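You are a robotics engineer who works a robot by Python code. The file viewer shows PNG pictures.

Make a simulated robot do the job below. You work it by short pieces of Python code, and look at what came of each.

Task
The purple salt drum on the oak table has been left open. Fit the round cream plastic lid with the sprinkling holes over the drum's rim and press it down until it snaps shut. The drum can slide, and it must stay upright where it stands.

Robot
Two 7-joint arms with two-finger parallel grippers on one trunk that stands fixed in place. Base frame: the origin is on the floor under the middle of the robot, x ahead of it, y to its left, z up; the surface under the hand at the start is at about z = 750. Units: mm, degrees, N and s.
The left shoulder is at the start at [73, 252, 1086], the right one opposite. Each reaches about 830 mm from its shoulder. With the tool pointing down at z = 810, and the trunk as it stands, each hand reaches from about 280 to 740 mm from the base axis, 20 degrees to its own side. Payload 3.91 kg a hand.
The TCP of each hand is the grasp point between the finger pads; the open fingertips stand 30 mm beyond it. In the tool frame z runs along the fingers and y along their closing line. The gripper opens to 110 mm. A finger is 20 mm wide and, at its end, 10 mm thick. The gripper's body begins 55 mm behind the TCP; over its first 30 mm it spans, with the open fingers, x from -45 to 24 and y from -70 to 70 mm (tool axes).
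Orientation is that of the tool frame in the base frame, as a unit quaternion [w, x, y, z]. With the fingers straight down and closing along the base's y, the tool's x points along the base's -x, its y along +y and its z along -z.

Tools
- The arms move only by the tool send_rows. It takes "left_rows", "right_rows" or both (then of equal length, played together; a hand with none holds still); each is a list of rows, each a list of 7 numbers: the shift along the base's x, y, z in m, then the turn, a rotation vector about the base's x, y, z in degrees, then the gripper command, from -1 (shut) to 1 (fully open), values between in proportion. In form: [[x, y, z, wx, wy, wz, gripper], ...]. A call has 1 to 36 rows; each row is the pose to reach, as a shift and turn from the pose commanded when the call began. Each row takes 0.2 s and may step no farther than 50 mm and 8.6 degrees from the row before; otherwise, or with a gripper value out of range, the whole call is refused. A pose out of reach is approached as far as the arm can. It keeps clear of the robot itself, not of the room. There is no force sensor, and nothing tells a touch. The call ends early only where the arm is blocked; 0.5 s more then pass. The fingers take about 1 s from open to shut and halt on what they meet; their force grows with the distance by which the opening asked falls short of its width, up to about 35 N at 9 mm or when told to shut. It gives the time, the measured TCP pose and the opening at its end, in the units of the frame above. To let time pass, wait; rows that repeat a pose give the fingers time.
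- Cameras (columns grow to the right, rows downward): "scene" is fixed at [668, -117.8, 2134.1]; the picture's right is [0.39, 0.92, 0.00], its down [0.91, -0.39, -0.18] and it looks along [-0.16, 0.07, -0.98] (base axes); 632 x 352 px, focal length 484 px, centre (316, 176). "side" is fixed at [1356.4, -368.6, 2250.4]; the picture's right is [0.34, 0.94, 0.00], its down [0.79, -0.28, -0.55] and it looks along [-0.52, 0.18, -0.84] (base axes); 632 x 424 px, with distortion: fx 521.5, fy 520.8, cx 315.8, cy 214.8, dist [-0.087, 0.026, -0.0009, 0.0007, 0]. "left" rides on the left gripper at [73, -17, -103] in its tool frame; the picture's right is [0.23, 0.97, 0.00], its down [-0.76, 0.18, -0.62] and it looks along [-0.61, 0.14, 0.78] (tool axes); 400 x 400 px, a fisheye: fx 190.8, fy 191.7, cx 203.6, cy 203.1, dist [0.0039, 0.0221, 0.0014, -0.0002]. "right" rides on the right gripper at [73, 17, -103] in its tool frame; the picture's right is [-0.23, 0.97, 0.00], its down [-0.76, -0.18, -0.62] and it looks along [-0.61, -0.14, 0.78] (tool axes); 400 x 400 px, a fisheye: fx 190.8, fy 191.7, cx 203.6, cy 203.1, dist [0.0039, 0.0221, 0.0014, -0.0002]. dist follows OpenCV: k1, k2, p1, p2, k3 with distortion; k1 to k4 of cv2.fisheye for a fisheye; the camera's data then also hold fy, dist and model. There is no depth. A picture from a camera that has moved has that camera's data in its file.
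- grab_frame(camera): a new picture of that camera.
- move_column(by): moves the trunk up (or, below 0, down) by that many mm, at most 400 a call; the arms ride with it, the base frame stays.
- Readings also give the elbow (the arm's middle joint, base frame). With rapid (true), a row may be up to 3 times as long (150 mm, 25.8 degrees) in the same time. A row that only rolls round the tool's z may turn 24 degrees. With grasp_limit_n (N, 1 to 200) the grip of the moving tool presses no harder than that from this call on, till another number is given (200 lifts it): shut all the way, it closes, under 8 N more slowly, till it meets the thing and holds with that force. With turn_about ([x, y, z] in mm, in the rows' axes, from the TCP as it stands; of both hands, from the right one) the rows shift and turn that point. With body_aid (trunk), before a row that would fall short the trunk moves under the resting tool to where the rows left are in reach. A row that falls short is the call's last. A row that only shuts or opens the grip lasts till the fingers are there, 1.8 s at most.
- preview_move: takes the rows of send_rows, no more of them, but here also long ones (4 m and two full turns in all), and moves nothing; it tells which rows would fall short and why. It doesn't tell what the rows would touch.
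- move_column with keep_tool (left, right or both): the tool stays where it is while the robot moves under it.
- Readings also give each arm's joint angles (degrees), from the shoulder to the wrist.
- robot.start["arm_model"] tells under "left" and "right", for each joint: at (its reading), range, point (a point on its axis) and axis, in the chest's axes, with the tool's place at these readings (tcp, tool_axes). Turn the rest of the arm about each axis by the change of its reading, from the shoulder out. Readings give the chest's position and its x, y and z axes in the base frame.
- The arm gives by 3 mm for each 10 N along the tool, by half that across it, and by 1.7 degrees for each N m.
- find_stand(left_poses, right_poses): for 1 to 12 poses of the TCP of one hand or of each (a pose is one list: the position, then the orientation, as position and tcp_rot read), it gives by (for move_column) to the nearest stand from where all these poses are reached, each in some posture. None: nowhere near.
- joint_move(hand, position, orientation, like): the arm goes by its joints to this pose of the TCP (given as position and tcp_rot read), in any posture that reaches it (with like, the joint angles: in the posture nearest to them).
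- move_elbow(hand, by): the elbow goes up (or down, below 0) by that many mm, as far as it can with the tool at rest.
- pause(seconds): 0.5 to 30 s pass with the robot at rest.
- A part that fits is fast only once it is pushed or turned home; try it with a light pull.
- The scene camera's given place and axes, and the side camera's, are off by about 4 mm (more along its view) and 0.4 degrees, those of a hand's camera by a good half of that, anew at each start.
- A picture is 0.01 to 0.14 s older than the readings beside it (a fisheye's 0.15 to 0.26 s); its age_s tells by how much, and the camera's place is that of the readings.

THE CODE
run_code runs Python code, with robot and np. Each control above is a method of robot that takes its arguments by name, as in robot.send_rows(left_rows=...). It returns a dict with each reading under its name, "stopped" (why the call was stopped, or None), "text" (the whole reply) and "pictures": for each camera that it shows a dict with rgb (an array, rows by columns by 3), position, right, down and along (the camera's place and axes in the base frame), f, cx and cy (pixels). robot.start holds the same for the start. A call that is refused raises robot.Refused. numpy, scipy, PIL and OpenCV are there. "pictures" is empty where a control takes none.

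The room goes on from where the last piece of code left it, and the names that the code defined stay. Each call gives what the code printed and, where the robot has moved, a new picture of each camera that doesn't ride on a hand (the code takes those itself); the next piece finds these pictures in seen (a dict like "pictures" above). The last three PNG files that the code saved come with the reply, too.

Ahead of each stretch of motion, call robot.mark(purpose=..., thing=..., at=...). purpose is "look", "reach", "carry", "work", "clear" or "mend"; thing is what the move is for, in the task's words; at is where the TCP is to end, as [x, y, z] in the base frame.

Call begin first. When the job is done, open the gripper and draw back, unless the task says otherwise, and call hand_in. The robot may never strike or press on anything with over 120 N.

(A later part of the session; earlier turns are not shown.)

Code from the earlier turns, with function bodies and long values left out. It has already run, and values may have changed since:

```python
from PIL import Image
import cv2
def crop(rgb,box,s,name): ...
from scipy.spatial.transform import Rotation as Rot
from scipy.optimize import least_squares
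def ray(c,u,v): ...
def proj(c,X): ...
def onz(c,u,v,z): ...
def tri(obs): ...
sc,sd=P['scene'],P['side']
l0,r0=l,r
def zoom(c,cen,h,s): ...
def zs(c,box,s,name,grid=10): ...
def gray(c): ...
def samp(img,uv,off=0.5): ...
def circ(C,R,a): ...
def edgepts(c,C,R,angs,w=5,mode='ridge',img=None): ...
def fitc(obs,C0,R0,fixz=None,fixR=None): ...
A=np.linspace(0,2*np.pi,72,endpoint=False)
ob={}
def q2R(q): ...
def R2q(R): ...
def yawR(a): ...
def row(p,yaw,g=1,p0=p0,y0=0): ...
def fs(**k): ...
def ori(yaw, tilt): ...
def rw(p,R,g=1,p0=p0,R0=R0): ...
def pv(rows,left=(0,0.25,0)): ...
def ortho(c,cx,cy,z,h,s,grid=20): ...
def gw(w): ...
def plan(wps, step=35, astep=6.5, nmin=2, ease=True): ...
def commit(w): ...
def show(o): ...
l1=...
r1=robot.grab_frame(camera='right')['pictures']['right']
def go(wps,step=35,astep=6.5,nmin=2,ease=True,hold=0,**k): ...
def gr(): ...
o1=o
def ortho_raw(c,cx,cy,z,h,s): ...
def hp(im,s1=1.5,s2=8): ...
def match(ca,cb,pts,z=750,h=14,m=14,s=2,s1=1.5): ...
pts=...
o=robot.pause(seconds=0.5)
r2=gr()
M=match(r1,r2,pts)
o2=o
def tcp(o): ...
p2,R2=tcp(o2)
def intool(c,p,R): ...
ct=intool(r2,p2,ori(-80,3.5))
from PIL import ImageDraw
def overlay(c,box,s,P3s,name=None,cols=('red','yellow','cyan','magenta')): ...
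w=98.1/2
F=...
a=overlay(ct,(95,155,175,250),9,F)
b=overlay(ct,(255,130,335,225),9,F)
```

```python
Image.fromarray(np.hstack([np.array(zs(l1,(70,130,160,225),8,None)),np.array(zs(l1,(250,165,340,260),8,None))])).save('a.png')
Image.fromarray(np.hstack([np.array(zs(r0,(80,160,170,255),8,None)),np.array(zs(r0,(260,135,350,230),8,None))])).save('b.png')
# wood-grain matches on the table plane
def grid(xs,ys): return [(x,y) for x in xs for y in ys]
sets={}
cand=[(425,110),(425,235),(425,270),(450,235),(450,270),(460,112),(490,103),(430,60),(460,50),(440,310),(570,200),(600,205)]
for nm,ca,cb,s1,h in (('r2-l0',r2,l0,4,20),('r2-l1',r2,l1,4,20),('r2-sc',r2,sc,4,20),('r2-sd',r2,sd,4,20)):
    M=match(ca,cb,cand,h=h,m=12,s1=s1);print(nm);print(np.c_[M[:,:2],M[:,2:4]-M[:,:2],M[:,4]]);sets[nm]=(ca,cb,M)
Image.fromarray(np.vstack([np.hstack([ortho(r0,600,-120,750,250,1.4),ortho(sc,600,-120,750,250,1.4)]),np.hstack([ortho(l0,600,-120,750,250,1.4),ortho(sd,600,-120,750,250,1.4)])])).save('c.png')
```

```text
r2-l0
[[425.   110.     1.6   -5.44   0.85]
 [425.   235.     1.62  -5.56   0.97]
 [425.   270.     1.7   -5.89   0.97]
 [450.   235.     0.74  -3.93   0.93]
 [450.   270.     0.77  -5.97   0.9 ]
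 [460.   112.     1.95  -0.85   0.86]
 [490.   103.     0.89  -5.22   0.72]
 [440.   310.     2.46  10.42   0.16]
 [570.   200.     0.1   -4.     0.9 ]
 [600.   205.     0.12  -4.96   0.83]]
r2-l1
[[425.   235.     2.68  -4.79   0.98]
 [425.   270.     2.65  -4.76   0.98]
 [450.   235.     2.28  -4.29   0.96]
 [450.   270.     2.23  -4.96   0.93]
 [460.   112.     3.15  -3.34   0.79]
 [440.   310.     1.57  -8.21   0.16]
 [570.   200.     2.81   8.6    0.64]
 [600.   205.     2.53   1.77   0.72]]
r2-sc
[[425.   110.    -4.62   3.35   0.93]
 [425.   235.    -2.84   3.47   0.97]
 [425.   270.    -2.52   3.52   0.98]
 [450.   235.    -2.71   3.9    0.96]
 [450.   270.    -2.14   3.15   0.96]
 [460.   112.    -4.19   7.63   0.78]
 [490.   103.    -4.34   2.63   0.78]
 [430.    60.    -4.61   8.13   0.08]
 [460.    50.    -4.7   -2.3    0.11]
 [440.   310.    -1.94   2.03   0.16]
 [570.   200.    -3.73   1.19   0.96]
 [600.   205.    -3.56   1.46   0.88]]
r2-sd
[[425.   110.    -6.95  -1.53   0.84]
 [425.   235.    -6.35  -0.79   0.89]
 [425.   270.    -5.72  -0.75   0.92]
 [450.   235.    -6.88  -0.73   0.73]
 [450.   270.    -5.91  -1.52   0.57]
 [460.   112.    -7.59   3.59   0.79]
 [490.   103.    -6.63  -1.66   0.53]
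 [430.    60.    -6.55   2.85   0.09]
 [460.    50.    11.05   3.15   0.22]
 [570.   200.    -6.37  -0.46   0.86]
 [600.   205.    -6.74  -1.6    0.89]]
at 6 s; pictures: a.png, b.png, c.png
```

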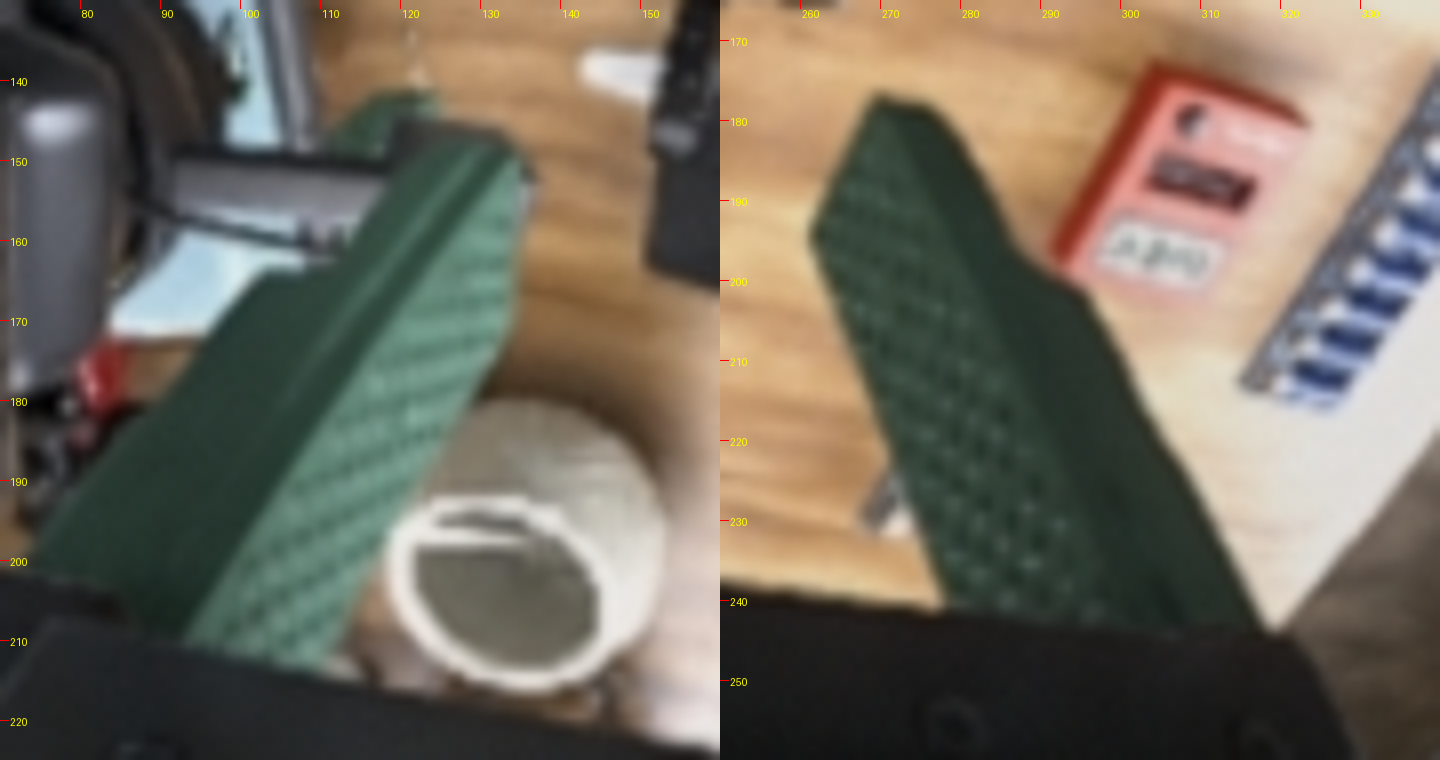

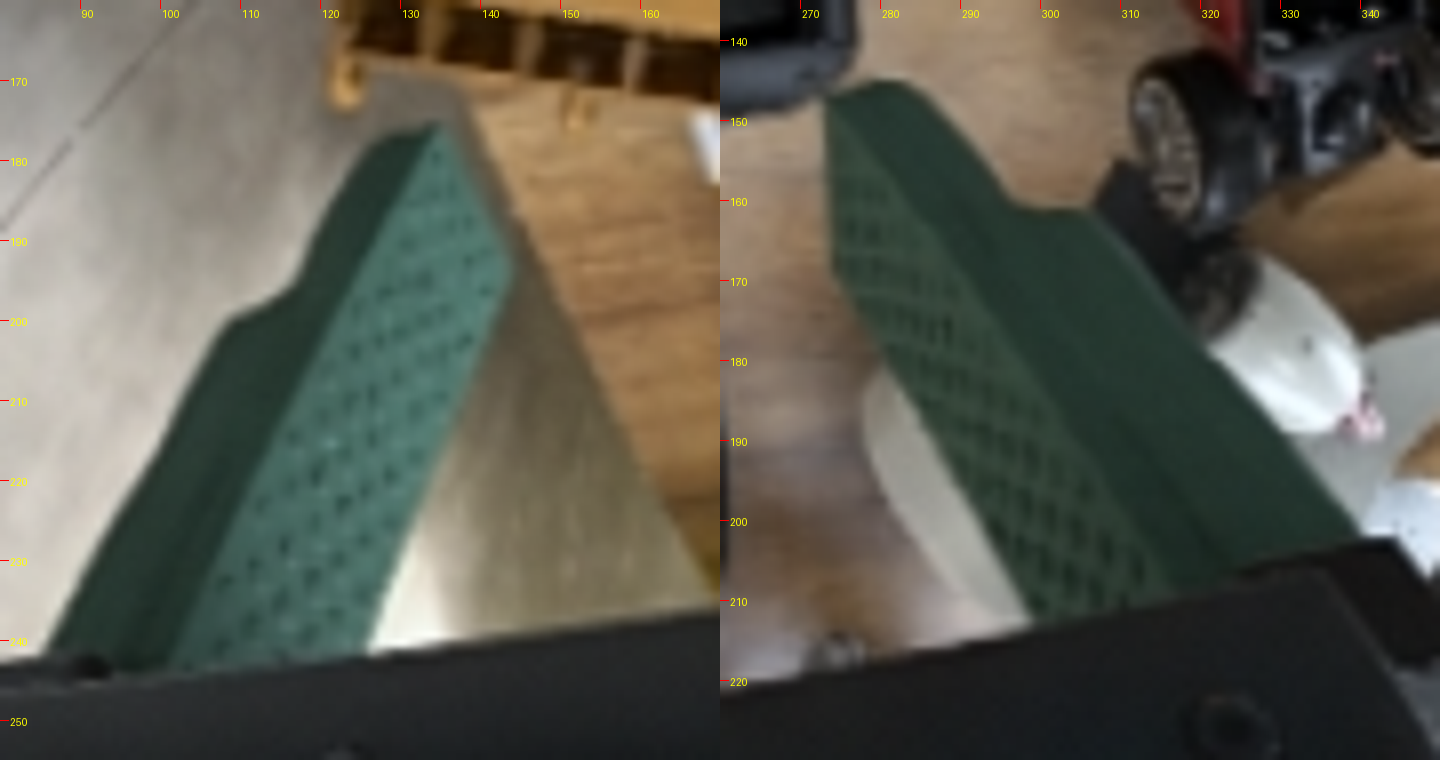

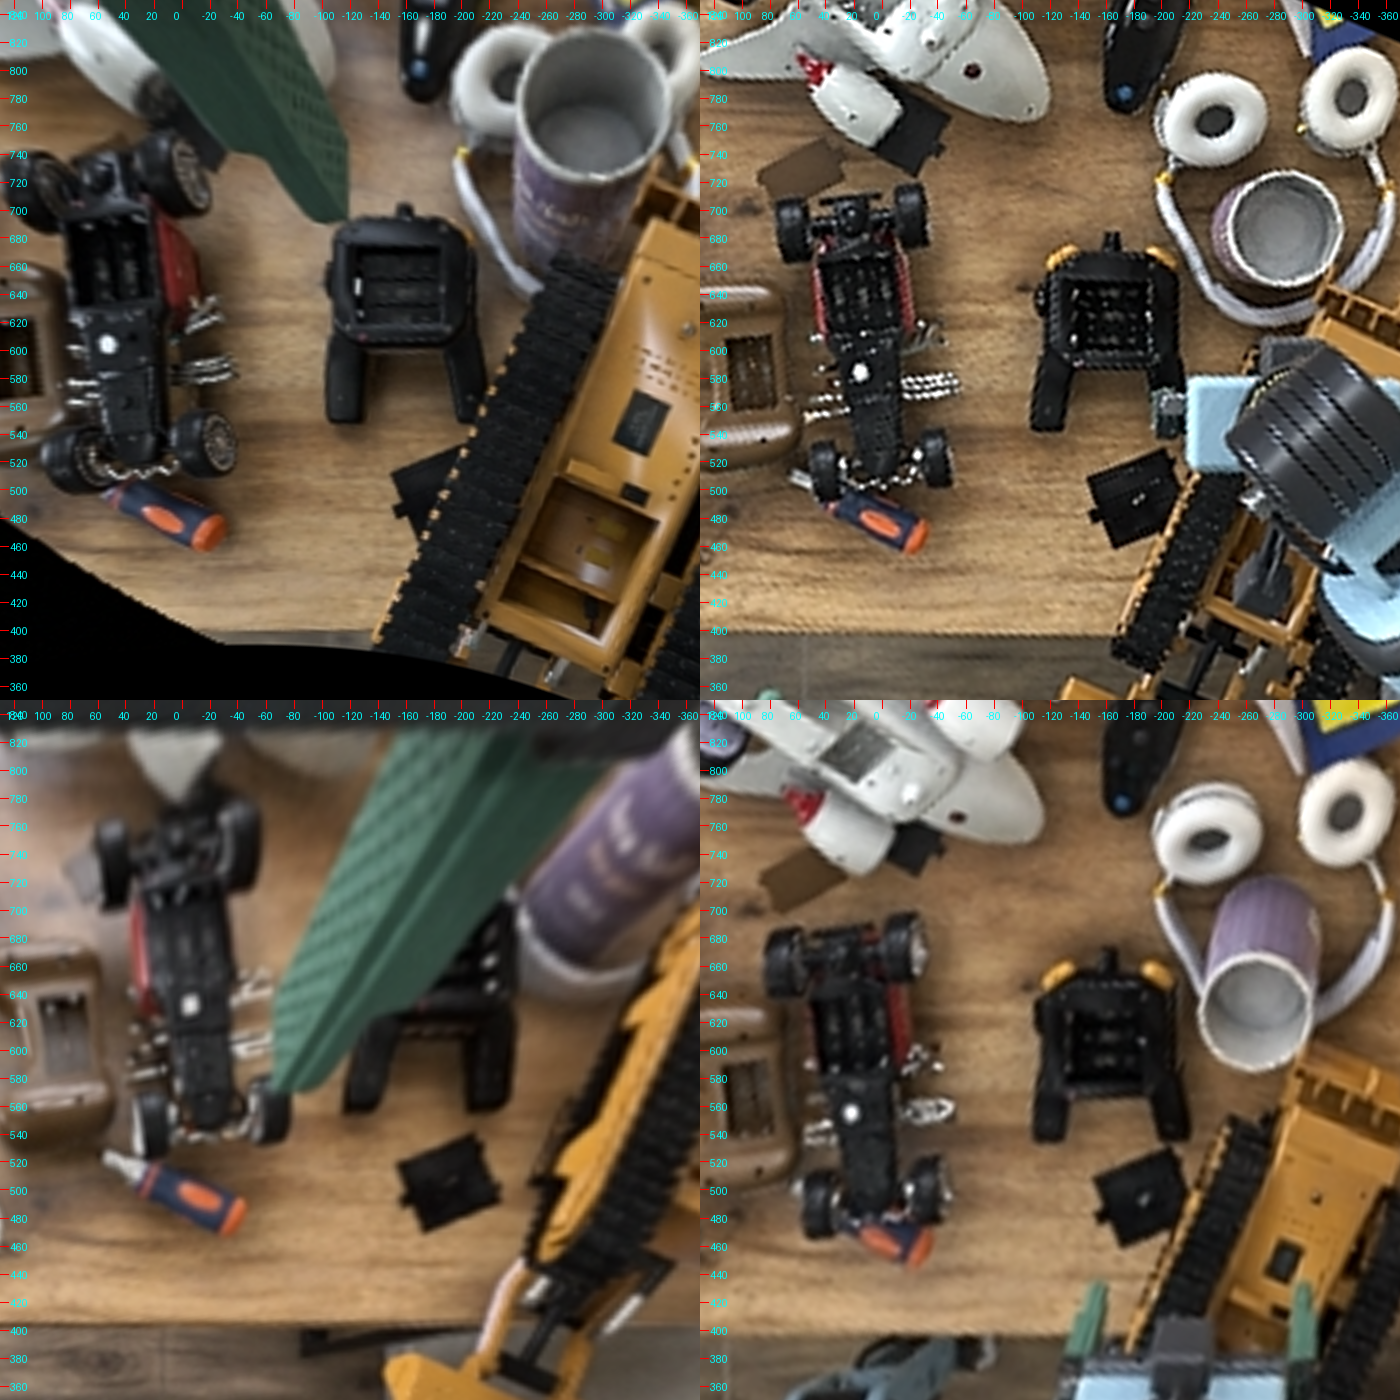

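```python
nomR=np.array([[-0.2279,0.9737,0],[-0.7613,-0.1780,-0.6235],[-0.6072,-0.1421,0.7817]])
U,_,Vt=np.linalg.svd(nomR);nomR=U@Vt
def camtool(d):
    Rm=Rot.from_rotvec(np.radians(d[3:6])).apply(nomR)
    return dict(r2,position=np.array([73,17,-103.])+d[:3],right=Rm[0],down=Rm[1],along=Rm[2])
def linedist(c,P0,P1,uv):
    L=proj(c,np.linspace(P0,P1,200));i=np.argmin(np.linalg.norm(L-uv,axis=1));i=min(max(i,1),198)
    t=L[i+1]-L[i-1];t/=np.linalg.norm(t);e=np.array(uv)-L[i];return t[0]*e[1]-t[1]*e[0]
FD=[(98.1,[((10,-1),(142.3,173.3)),((-10,-1),(149.8,192.5)),((10,1),(265.2,147.7)),((-10,1),(266.7,169.7))],[((-10,-1),(133.3,240)),((10,-1),(108.5,243)),((-10,1),(289.3,214.5)),((10,1),(305.5,211.5))]),
    (110.1,[((10,-1),(135,175)),((-10,-1),(144,193)),((10,1),(273,147)),((-10,1),(274,169.5))],[((-10,-1),(125.7,241.5)),((-10,1),(299,213)),((10,-1),(100.7,244))])]
def fres(d):
    c=camtool(d);o=[]
    for w,cs,es in FD:
        for (x,s),uv in cs: o+=list((proj(c,[x*d[6],s*w/2,30])[0]-uv)/0.5)
        for (x,s),uv in es: o.append(linedist(c,[x*d[6],s*w/2,30],[x*d[6],s*w/2,-50],uv)/0.5)
    return np.r_[o,d[:3]/2.5,d[3:6]/0.25,(d[6]-1)/0.05]
s=least_squares(fres,[0,0,0,0,0,0,1.]);print(s.x,np.round(s.fun*0.5,1));dR=s.x
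def fix(c,p=None,R=None):
    # corrected right camera; if p,R are given the pose comes from the TCP reading
    ctn=camtool(dR)
    if R is None:
        Mw=np.array([c['right'],c['down'],c['along']]);R=Rot.from_matrix(Mw.T@nomR)
    if p is None: p=c['position']-R.apply([73,17,-103.])
    return dict(c,position=p+R.apply(ctn['position']),right=R.apply(ctn['right']),down=R.apply(ctn['down']),along=R.apply(ctn['along']))
r2f=fix(r2,p2);r2g=fix(r2);r0f=fix(r0);print(r2f['position'],r2g['position'],r2['position'])
for nm,c in (('r2f',r2f),('r2g',r2g)):
    C=np.array([470.7,172,758]);ptsL=edgepts(c,C,38,A,3.5,'fall',c['rgb'][:,:,2].astype(float))
    for z in (755,758,761): print(nm,fitc([(c,ptsL)],C,38,fixz=z))
for z in (870,873,876,879): print(fitc([(r0f,ob['r'][1])],[688,-274,873],36,fixz=z))
```

```text
[-3.35 -0.83  3.52  0.17 -0.03 -0.25  0.96] [-0.6  0.1  0.5 -0.3  0.1  0.3 -0.   0.3  0.1  0.2  0.1  0.   0.3  0.   0.1  0.6 -0.1 -0.2 -0.2 -0.7 -0.  -0.1 -0.3 -0.7 -0.2  0.7  0.3 -0.1 -0.5
 -0.4]
[473.43 236.38 907.61] [474.23 235.58 906.67] [474.5 238.8 910.4]
r2f (array([469.23, 171.07, 755.  ,  38.12]), 0.13)
r2f (array([469.32, 172.35, 758.  ,  37.37]), 0.13)
r2f (array([469.4 , 173.63, 761.  ,  36.62]), 0.13)
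r2g (array([470.04, 170.66, 755.  ,  37.89]), 0.12)
r2g (array([470.12, 171.94, 758.  ,  37.14]), 0.12)
r2g (array([470.2 , 173.23, 761.  ,  36.4 ]), 0.12)
(array([ 695.56, -275.64,  870.  ,   36.36]), 0.28)
(array([ 693.51, -275.18,  873.  ,   35.94]), 0.27)
(array([ 691.46, -274.72,  876.  ,   35.53]), 0.27)
(array([ 689.41, -274.27,  879.  ,   35.11]), 0.27)
at 6 s; pictures: none, as the robot has not moved
```

```python
robot.mark(purpose='reach',thing='cream plastic lid',at=[470,170.5,781])
rows,W,u=plan([((472.3,171.7,782.2),-80,3.5,gw(90))],step=7)
rows=rows+[rows[-1][:6]+[-1]]
print(len(rows),robot.preview_move(right_rows=rows)['text'])
o=robot.send_rows(right_rows=rows,grasp_limit_n=15);W[-1][5]=-1;commit(W[-1]);show(o);o3=o
r3=gr();print(r3['position'])
Image.fromarray(r3['rgb']).resize((1000,1000),Image.BICUBIC).save('a.png')
zs(r3,(135,120,285,250),7,'b.png')
```

```text
5 every row is in reach
{'stopped': None, 'time_s': 8.0, 'right_position': [470.9, 171.0, 781.4], 'right_tcp_rot': [-0.023, 0.642, 0.766, 0.02], 'right_grip_width': 75.3, 'right_joint angles': [111.2, -16.6, -99.0, 59.7, -93.6, 76.8, -22.8], 'right_elbow': [378.9, -128.8, 1024.5], 'chest position': [55.8, 0.4, 1093.6]}
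[476.4 238.8 886.8]
at 8 s; pictures: scene, side, a.png, b.png
```

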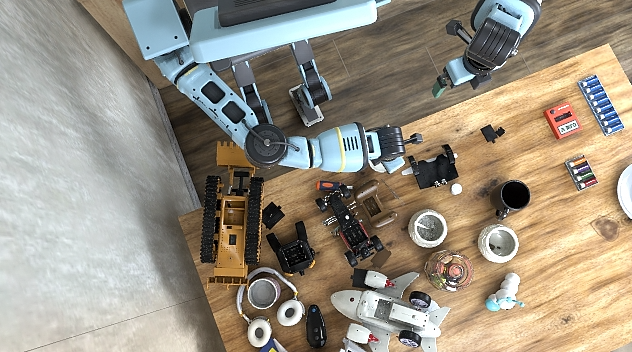

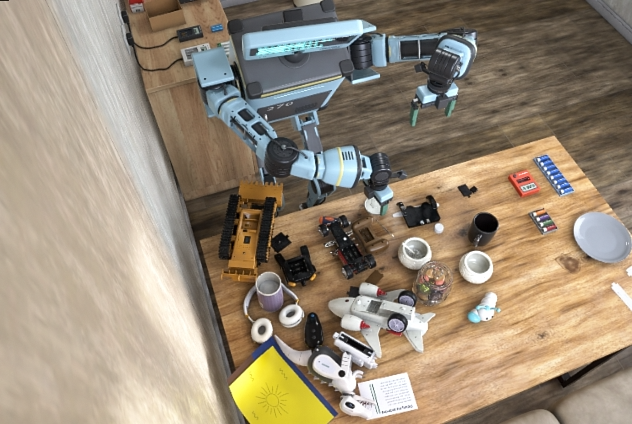

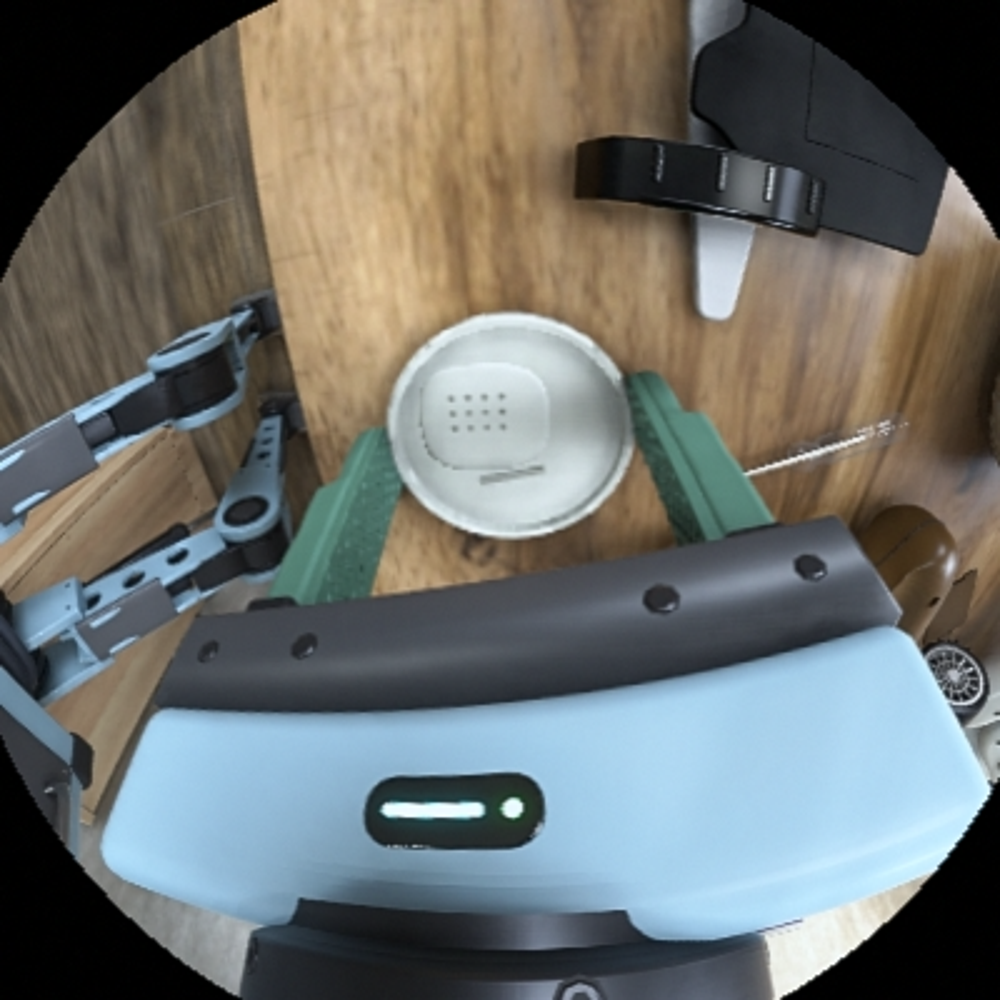

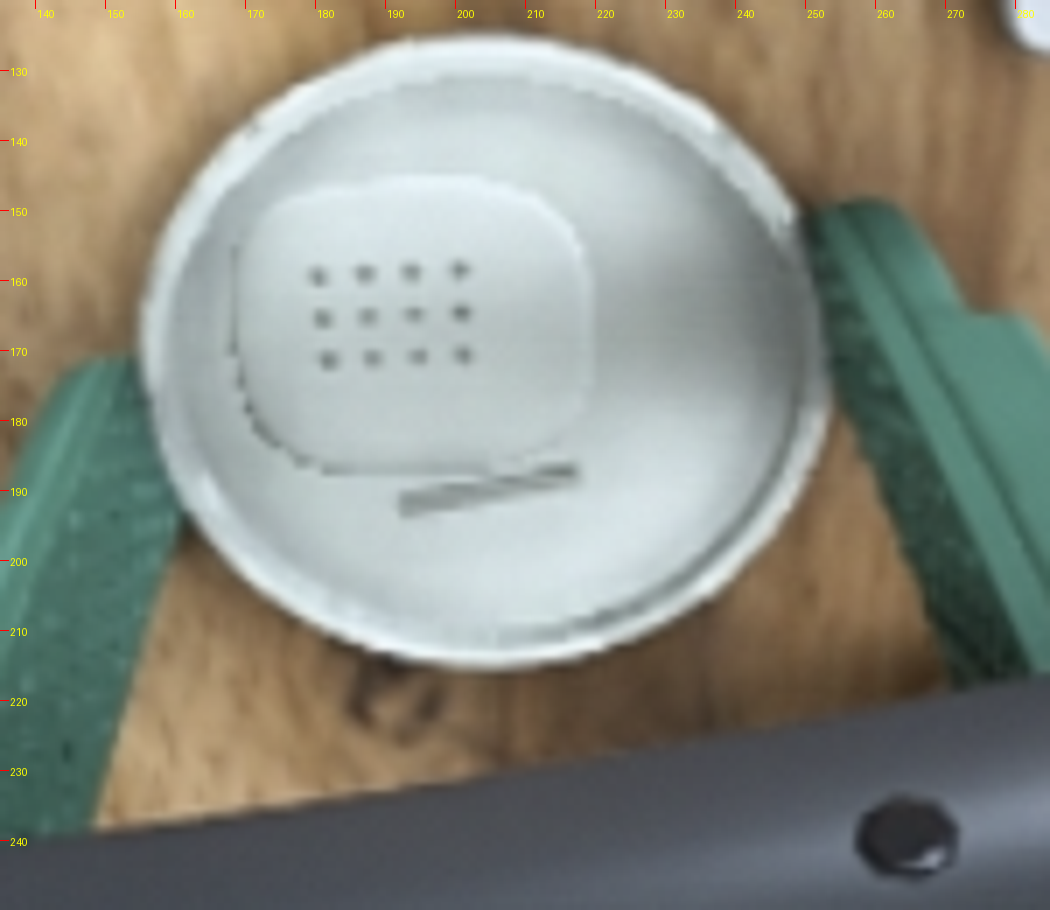

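```python
def fit3d(c,pts,C0,R,n0=(0,0,1),fixn=False):
    d=np.array([ray(c,*p) for p in pts]);n0=np.array(n0,float)
    def nn(p): return Rot.from_rotvec(np.radians([p[3],p[4],0])).apply(n0) if not fixn else n0
    def res(p):
        n=nn(p);t=((p[:3]-c['position'])@n)/(d@n);X=c['position']+d*t[:,None]
        return np.r_[np.linalg.norm(X-p[:3],axis=1)-R,p[3:]*0.001]
    s=least_squares(res,[*C0,0,0],loss='soft_l1',f_scale=0.3)
    return s.x[:3],nn(s.x),float(np.median(np.abs(s.fun)))
p3,R3=tcp(o3);R3=ori(-80,3.5)
r3f=fix(r3,p3,R3)
C=np.array([470.5,172.5,757]);pts3=edgepts(r3f,C,37.8,A,3,'fall',r3['rgb'][:,:,2].astype(float))
for R_ in (37.6,38,38.4):
    for fx in (True,False):
        X,n,e=fit3d(r3f,pts3,C,R_,fixn=fx);print(R_,X,n*100,round(e,2),'tool',R3.inv().apply(X-p3))
M=match(r2f,r3f,[(425,235),(425,270),(450,235),(450,270),(475,235),(475,270),(500,225),(570,200),(590,205),(460,112),(490,103)],m=6)
print(np.c_[M[:,:2],M[:,2:4]-M[:,:2],M[:,4]])
Image.fromarray(np.hstack([ortho(r2f,470,172,757,60,6),ortho(r3f,470,172,757,60,6)])).save('a.png')
```

```text
37.6 [471.04 171.62 757.48] [  0.   0. 100.] 0.13 tool [-0.88  0.24 23.91]
37.6 [470.89 171.4  756.48] [-0.66  2.98 99.95] 0.17 tool [-1.13  0.06 24.9 ]
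38 [470.99 170.93 756.13] [  0.   0. 100.] 0.13 tool [-1.62  0.07 25.22]
38 [470.84 170.71 755.12] [-0.66  2.97 99.95] 0.17 tool [-1.88 -0.11 26.22]
38.4 [470.94 170.24 754.77] [  0.   0. 100.] 0.13 tool [-2.37 -0.1  26.53]
38.4 [470.79 170.02 753.75] [-0.65  2.96 99.95] 0.17 tool [-2.63 -0.28 27.54]
[[425.   235.    -0.16  -0.51   0.99]
 [425.   270.    -0.11  -0.26   0.98]
 [450.   235.    -0.05  -0.5    1.  ]
 [450.   270.     0.01  -0.34   1.  ]
 [475.   235.     0.03  -0.58   0.99]
 [475.   270.     0.09  -0.36   0.99]
 [500.   225.     0.11  -0.74   0.95]
 [570.   200.     0.41  -0.94   0.98]
 [590.   205.     0.4   -1.11   0.93]
 [460.   112.    -0.13  -0.45   0.7 ]
 [490.   103.     3.88  -3.5    0.32]]
at 8 s; pictures: a.png
```

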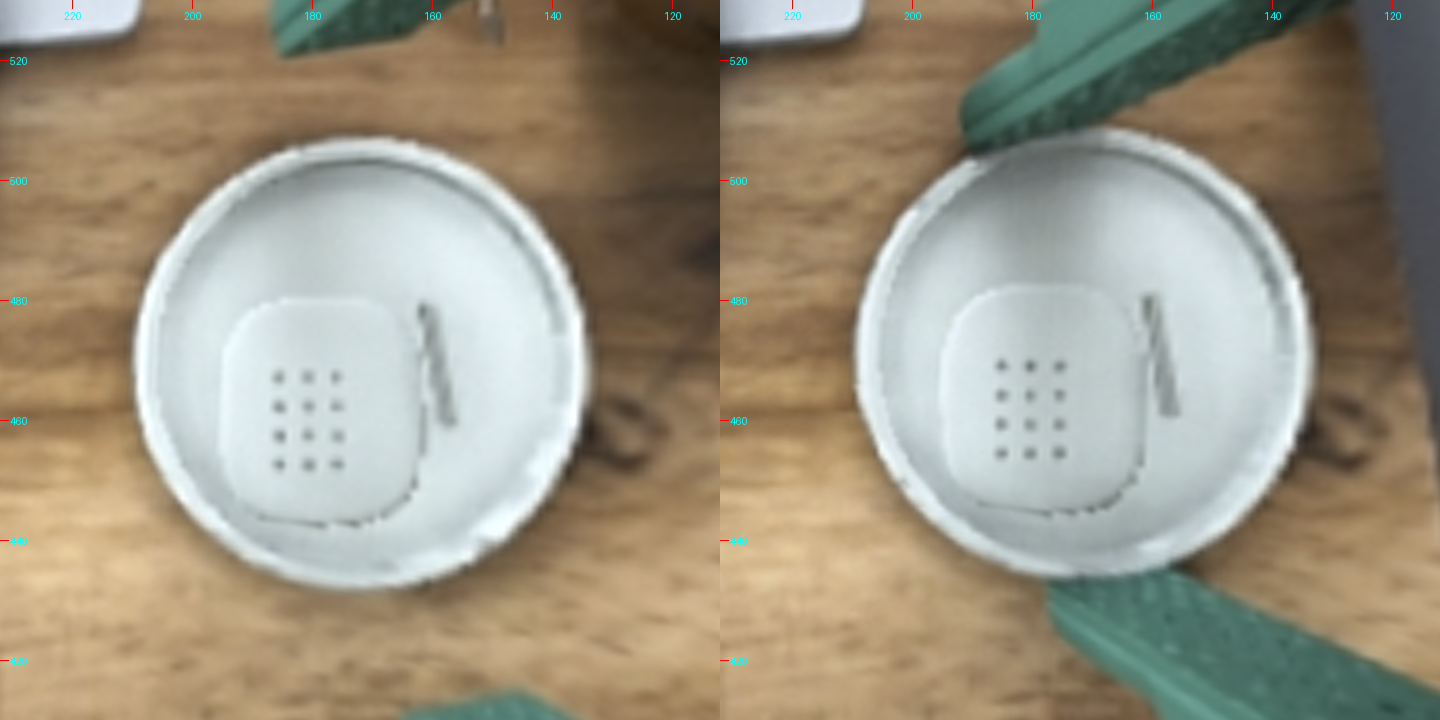

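```python
robot.mark(purpose='carry',thing='cream plastic lid',at=[691,-274.5,960])
o=go([((475,166,830),-80,3.5,-1),((530,80,925),-92,3.5,-1),((650,-150,972),-130,3.5,-1),((692.5,-273.7,961),-150,3.5,-1)],step=33,hold=0)
if o:
    o4=robot.pause(seconds=0.5);show(o4)
    r4=gr();print(r4['position'])
    Image.fromarray(r4['rgb']).resize((1000,1000),Image.BICUBIC).save('a.png')
    zs(r4,(125,80,285,230),7,'b.png')
```

```text
{'stopped': None, 'time_s': 12.9, 'right_position': [691.5, -274.0, 961.0], 'right_tcp_rot': [-0.007, 0.966, 0.259, 0.029], 'right_grip_width': 75.3, 'right_joint angles': [126.1, 24.9, -88.8, 46.6, -88.4, 92.5, -8.1], 'right_elbow': [385.4, -363.0, 1117.4], 'chest position': [56.7, 1.0, 1098.5]}
cmd [ 692.5 -273.7  961. ]
{'stopped': None, 'time_s': 13.4, 'right_position': [690.6, -273.5, 960.2], 'right_tcp_rot': [-0.007, 0.965, 0.259, 0.029], 'right_grip_width': 75.3, 'right_joint angles': [126.1, 24.9, -88.8, 46.7, -88.4, 92.5, -8.1], 'right_elbow': [385.4, -363.0, 1117.4], 'chest position': [56.8, 1.0, 1098.5]}
[ 756.9 -255.9 1068.3]
at 13 s; pictures: scene, side, a.png, b.png
```

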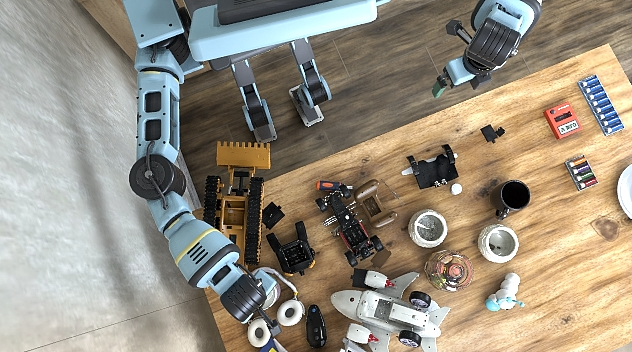

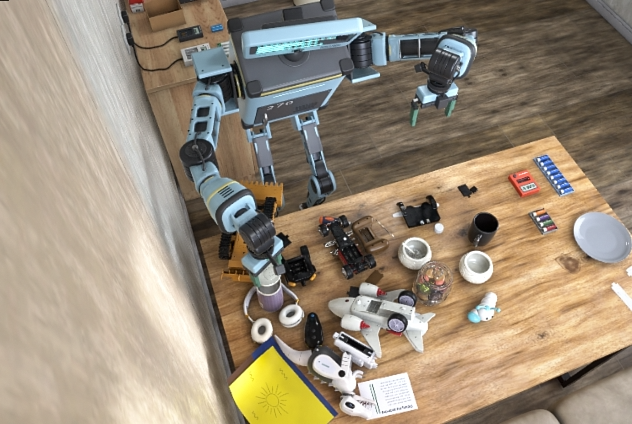

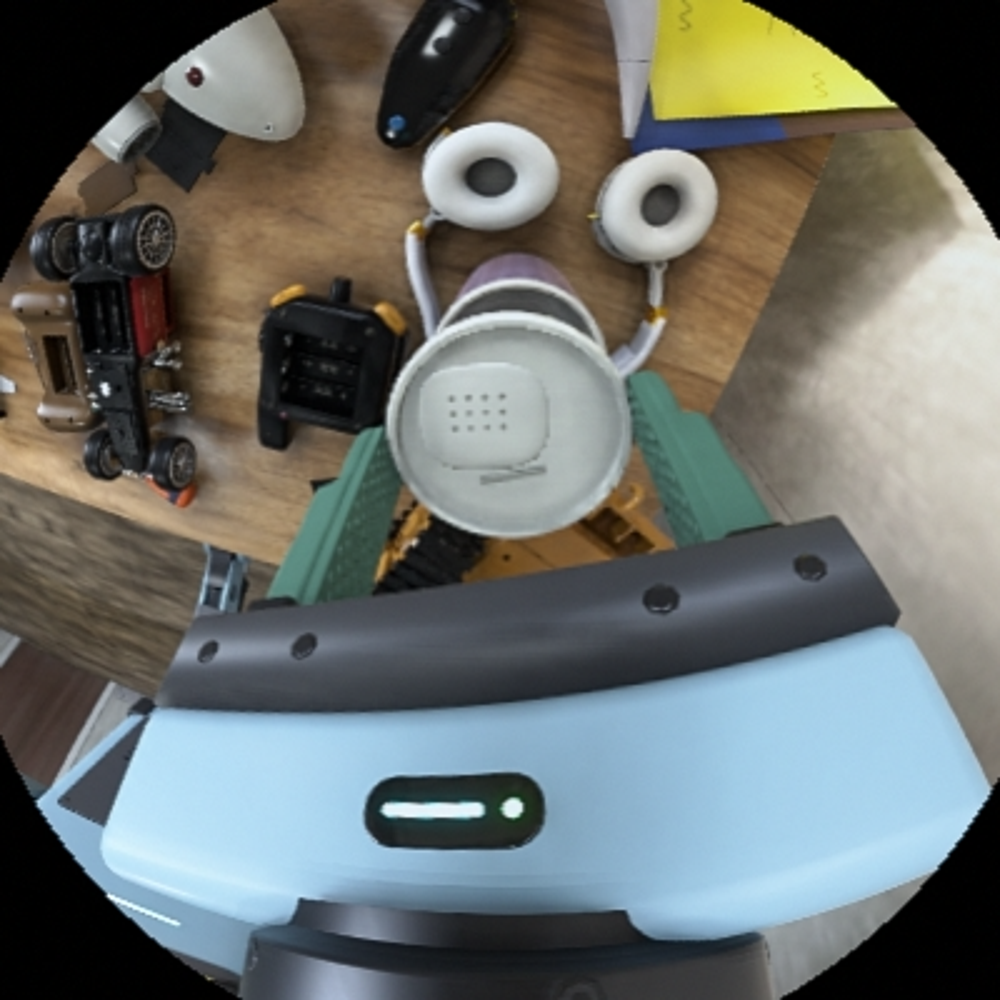

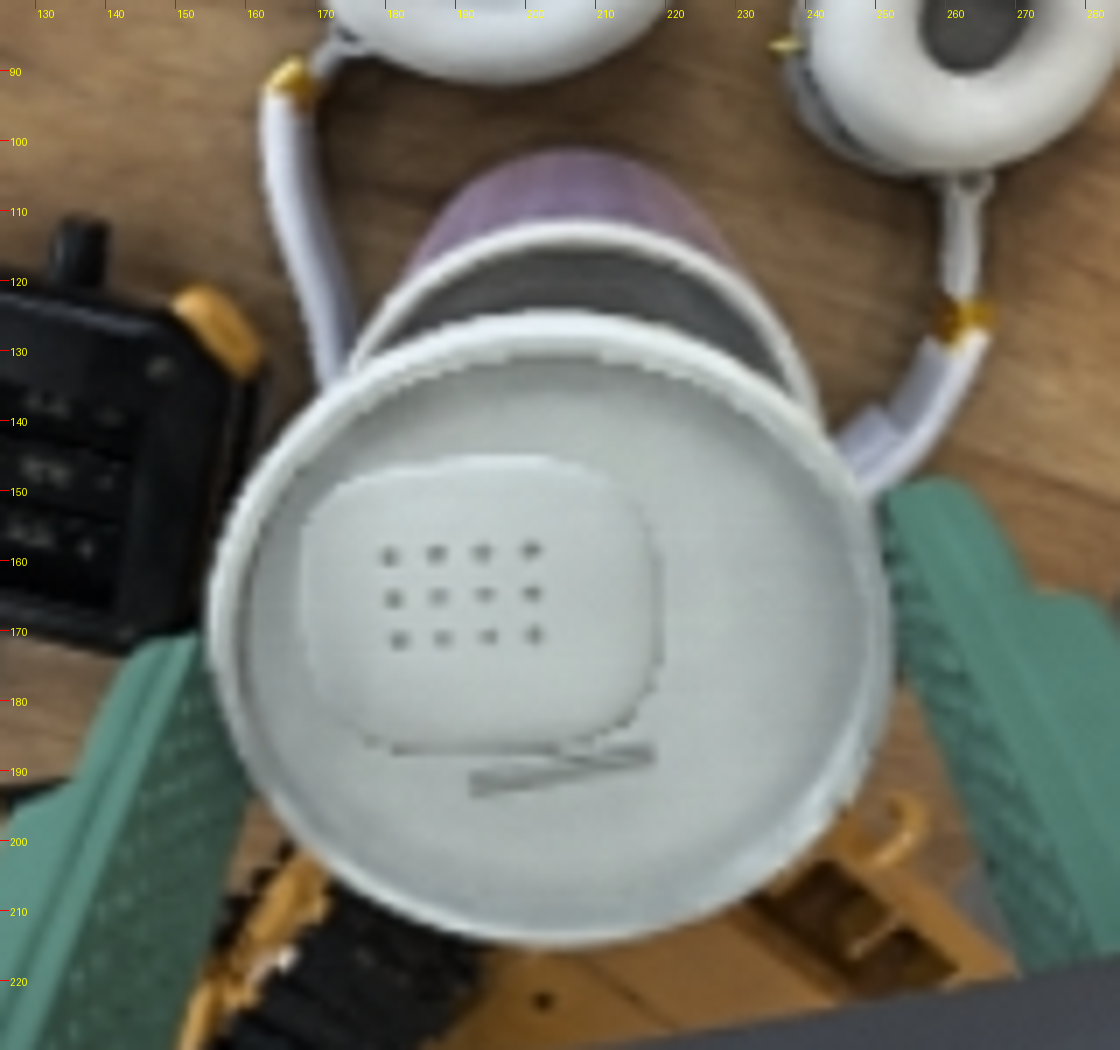

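```python
p4,R4=tcp(o4);print((R4*ori(-150,3.5).inv()).as_rotvec(degrees=True))
r4f=fix(r4,p4);r4g=fix(r4);print(r4f['position'],r4g['position'])
r4m=fix(r4,None);r4m['position']=(r4f['position']+r4g['position'])/2
r0m=fix(r0,np.array(robot.start['right_position']));r0m['position']=(r0m['position']+r0f['position'])/2
C=np.array([690,-274,877.])
An=np.radians(np.arange(-58,84,3.))
pts4=edgepts(r4m,C,35.5,An,4)
d=np.array([onz(r4m,*p,877) for p in pts4])-C;print(np.c_[np.degrees(np.arctan2(d[:,1],d[:,0])),np.hypot(d[:,0],d[:,1])].T)
for z in (873,876,879,882): print(fitc([(r4m,pts4)],C,35.5,fixz=z),fitc([(r4m,pts4)],C,35.5,fixz=z,fixR=35.4),fitc([(r0m,ob['r'][1])],C,35.5,fixz=z))
print(fitc([(r4m,pts4),(r0m,ob['r'][1])],C,35.5))
overlay(r4m,(160,90,260,160),12,[np.array([onz(r4m,*p,877) for p in pts4]),circ([690,-274,750],36,An)],'a.png')
sd4=seen['side'];zs(sd4,(235,235,310,320),12,'b.png')
Image.fromarray(np.hstack([ortho(r4m,690,-274,877,100,3.5),ortho(r0m,690,-274,877,100,3.5)])).save('c.png')
```

```text
[-0.12  0.03  0.04]
[ 753.57 -255.52 1063.74] [ 753.78 -256.76 1064.58]
[[-58.  -55.  -52.  -49.  -46.  -43.  -40.   11.   14.   17.   20.   23.   26.   29.   32.   35.   38.   41.   44.   47.   50.   53.   56.   59.
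   62.   74.   77.   80.   83. ]
 [ 38.5  37.5  36.4  35.3  34.3  33.2  32.1  39.1  39.   38.9  38.8  38.5  38.3  38.2  38.   37.8  37.4  37.3  37.1  36.9  36.7  36.4  36.3  35.7
   35.5  32.4  33.2  34.7  35.4]]
(array([ 695.03, -273.76,  873.  ,   33.21]), 0.25) (array([ 692.78, -274.73,  873.  ,   35.4 ]), 0.5) (array([ 694.46, -275.08,  873.  ,   36.02]), 0.27)
(array([ 695.94, -273.49,  876.  ,   32.7 ]), 0.24) (array([ 693.1 , -274.62,  876.  ,   35.4 ]), 0.46) (array([ 692.41, -274.63,  876.  ,   35.61]), 0.27)
(array([ 696.85, -273.21,  879.  ,   32.18]), 0.24) (array([ 693.41, -274.5 ,  879.  ,   35.4 ]), 0.7) (array([ 690.37, -274.17,  879.  ,   35.19]), 0.27)
(array([ 697.77, -272.94,  882.  ,   31.66]), 0.24) (array([ 693.73, -274.4 ,  882.  ,   35.4 ]), 0.77) (array([ 688.32, -273.72,  882.  ,   34.78]), 0.26)
(array([ 692.77, -274.71,  875.44,   35.63]), 0.31)
at 13 s; pictures: a.png, b.png, c.png
```

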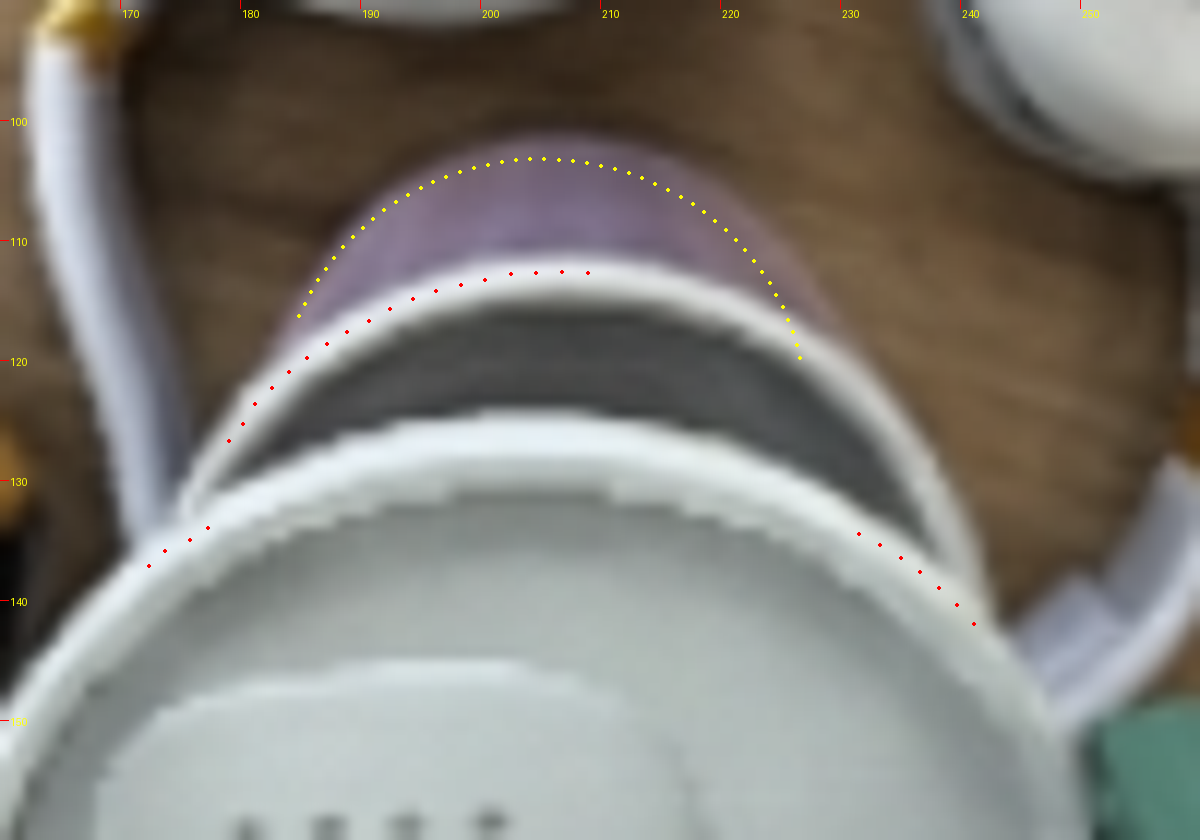

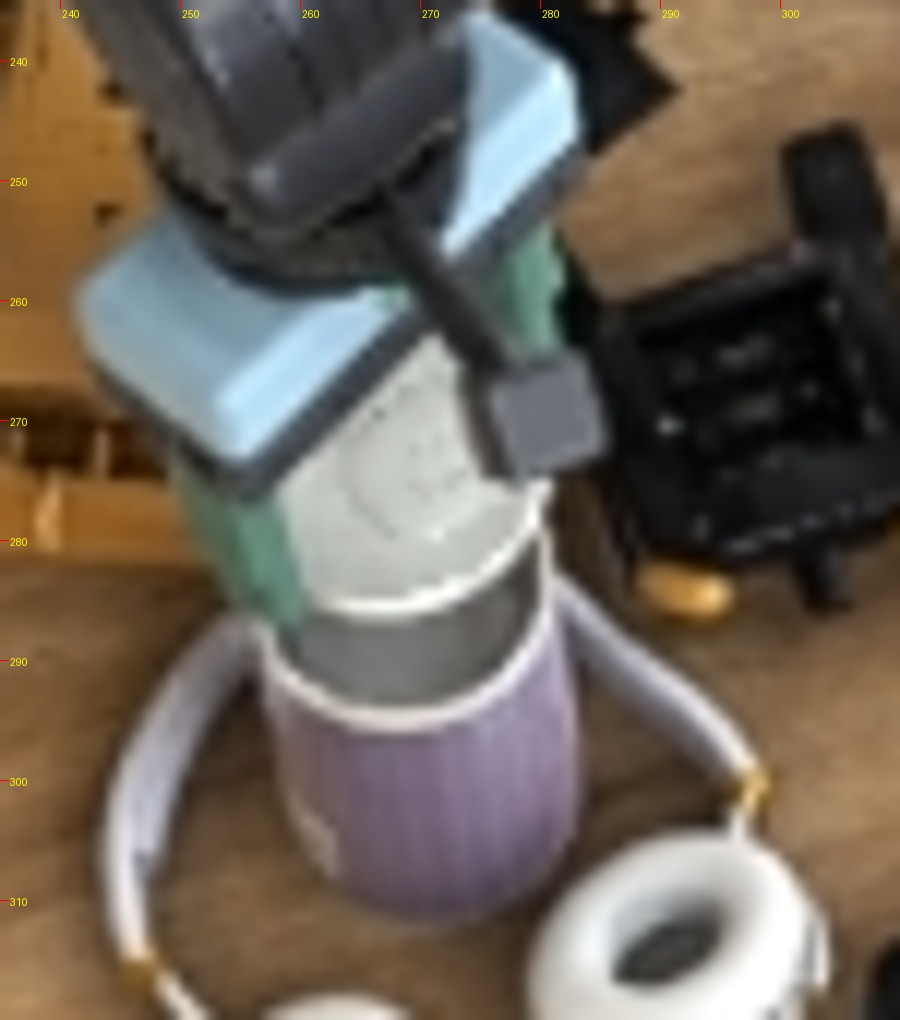

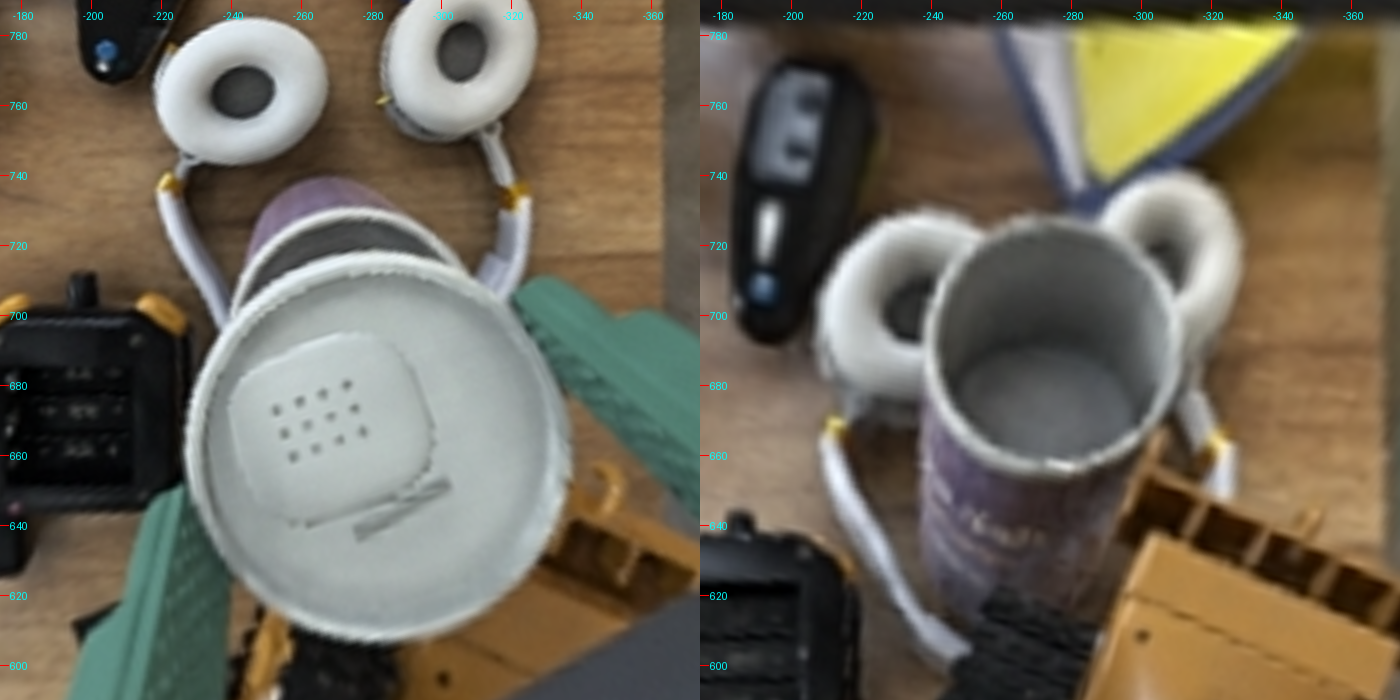

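```python
C=np.array([693.5,-276,875.])
An=np.radians(np.arange(-40,72,3.))
G4=r4['rgb'][:,:,1].astype(float)
pin=edgepts(r4m,C,34.3,An,2.3,'rise',G4);pout=edgepts(r4m,C,37,An,2.3,'fall',G4)
for nm,pp in (('in',pin),('out',pout)):
    for z in (872,875,878): print(nm,fitc([(r4m,pp)],C,35.5,fixz=z))
Cr=onz(r0m,204.5,189,875);G0=r0['rgb'][:,:,1].astype(float)
Ai=np.radians(np.r_[np.arange(60,300,5.)])
pin0=edgepts(r0m,Cr,34.3,A,3,'rise',G0);pout0=edgepts(r0m,Cr,37,A,3,'fall',G0)
for nm,pp in (('in0',pin0),('out0',pout0)):
    for z in (872,875,878): print(nm,fitc([(r0m,pp)],C,35.5,fixz=z))
print('in',fitc([(r4m,pin),(r0m,pin0)],C,35.5));print('out',fitc([(r4m,pout),(r0m,pout0)],C,35.5))
a=overlay(r4m,(160,90,260,160),12,[np.array([onz(r4m,*p,877) for p in pin]),np.array([onz(r4m,*p,877) for p in pout])],'a.png')
overlay(r0m,(170,160,240,220),14,[np.array([onz(r0m,*p,877) for p in pin0]),np.array([onz(r0m,*p,877) for p in pout0])],'b.png')
# lid in the same picture
Cl=p4+ori(-150,3.5).apply([-1.2,0.15,24.5]);ptsl=edgepts(r4m,Cl,37.8,A,2.5,'fall',r4['rgb'][:,:,2].astype(float))
for R_ in (37.6,38): print(fit3d(r4m,ptsl,Cl,R_,fixn=True))
```

```text
in (array([ 692.41, -275.83,  872.  ,   34.78]), 0.25)
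in (array([ 693.37, -275.52,  875.  ,   34.24]), 0.24)
in (array([ 694.32, -275.22,  878.  ,   33.69]), 0.24)
out (array([ 692.54, -276.06,  872.  ,   37.58]), 0.08)
out (array([ 693.49, -275.75,  875.  ,   36.99]), 0.08)
out (array([ 694.45, -275.44,  878.  ,   36.41]), 0.08)
in0 (array([ 695.08, -275.3 ,  872.  ,   34.13]), 0.29)
in0 (array([ 693.04, -274.85,  875.  ,   33.74]), 0.28)
in0 (array([ 690.99, -274.39,  878.  ,   33.35]), 0.28)
out0 (array([ 693.94, -275.24,  872.  ,   37.88]), 0.31)
out0 (array([ 691.91, -274.78,  875.  ,   37.44]), 0.31)
out0 (array([ 689.87, -274.33,  878.  ,   37.01]), 0.3)
in (array([ 693.62, -275.12,  874.1 ,   33.84]), 0.26)
out (array([ 692.64, -275.28,  873.63,   37.55]), 0.31)
(array([ 691.65, -273.73,  936.95]), array([0., 0., 1.]), 0.26850748669252766)
(array([ 690.99, -273.92,  935.6 ]), array([0., 0., 1.]), 0.27113738666933784)
at 13 s; pictures: a.png, b.png
```

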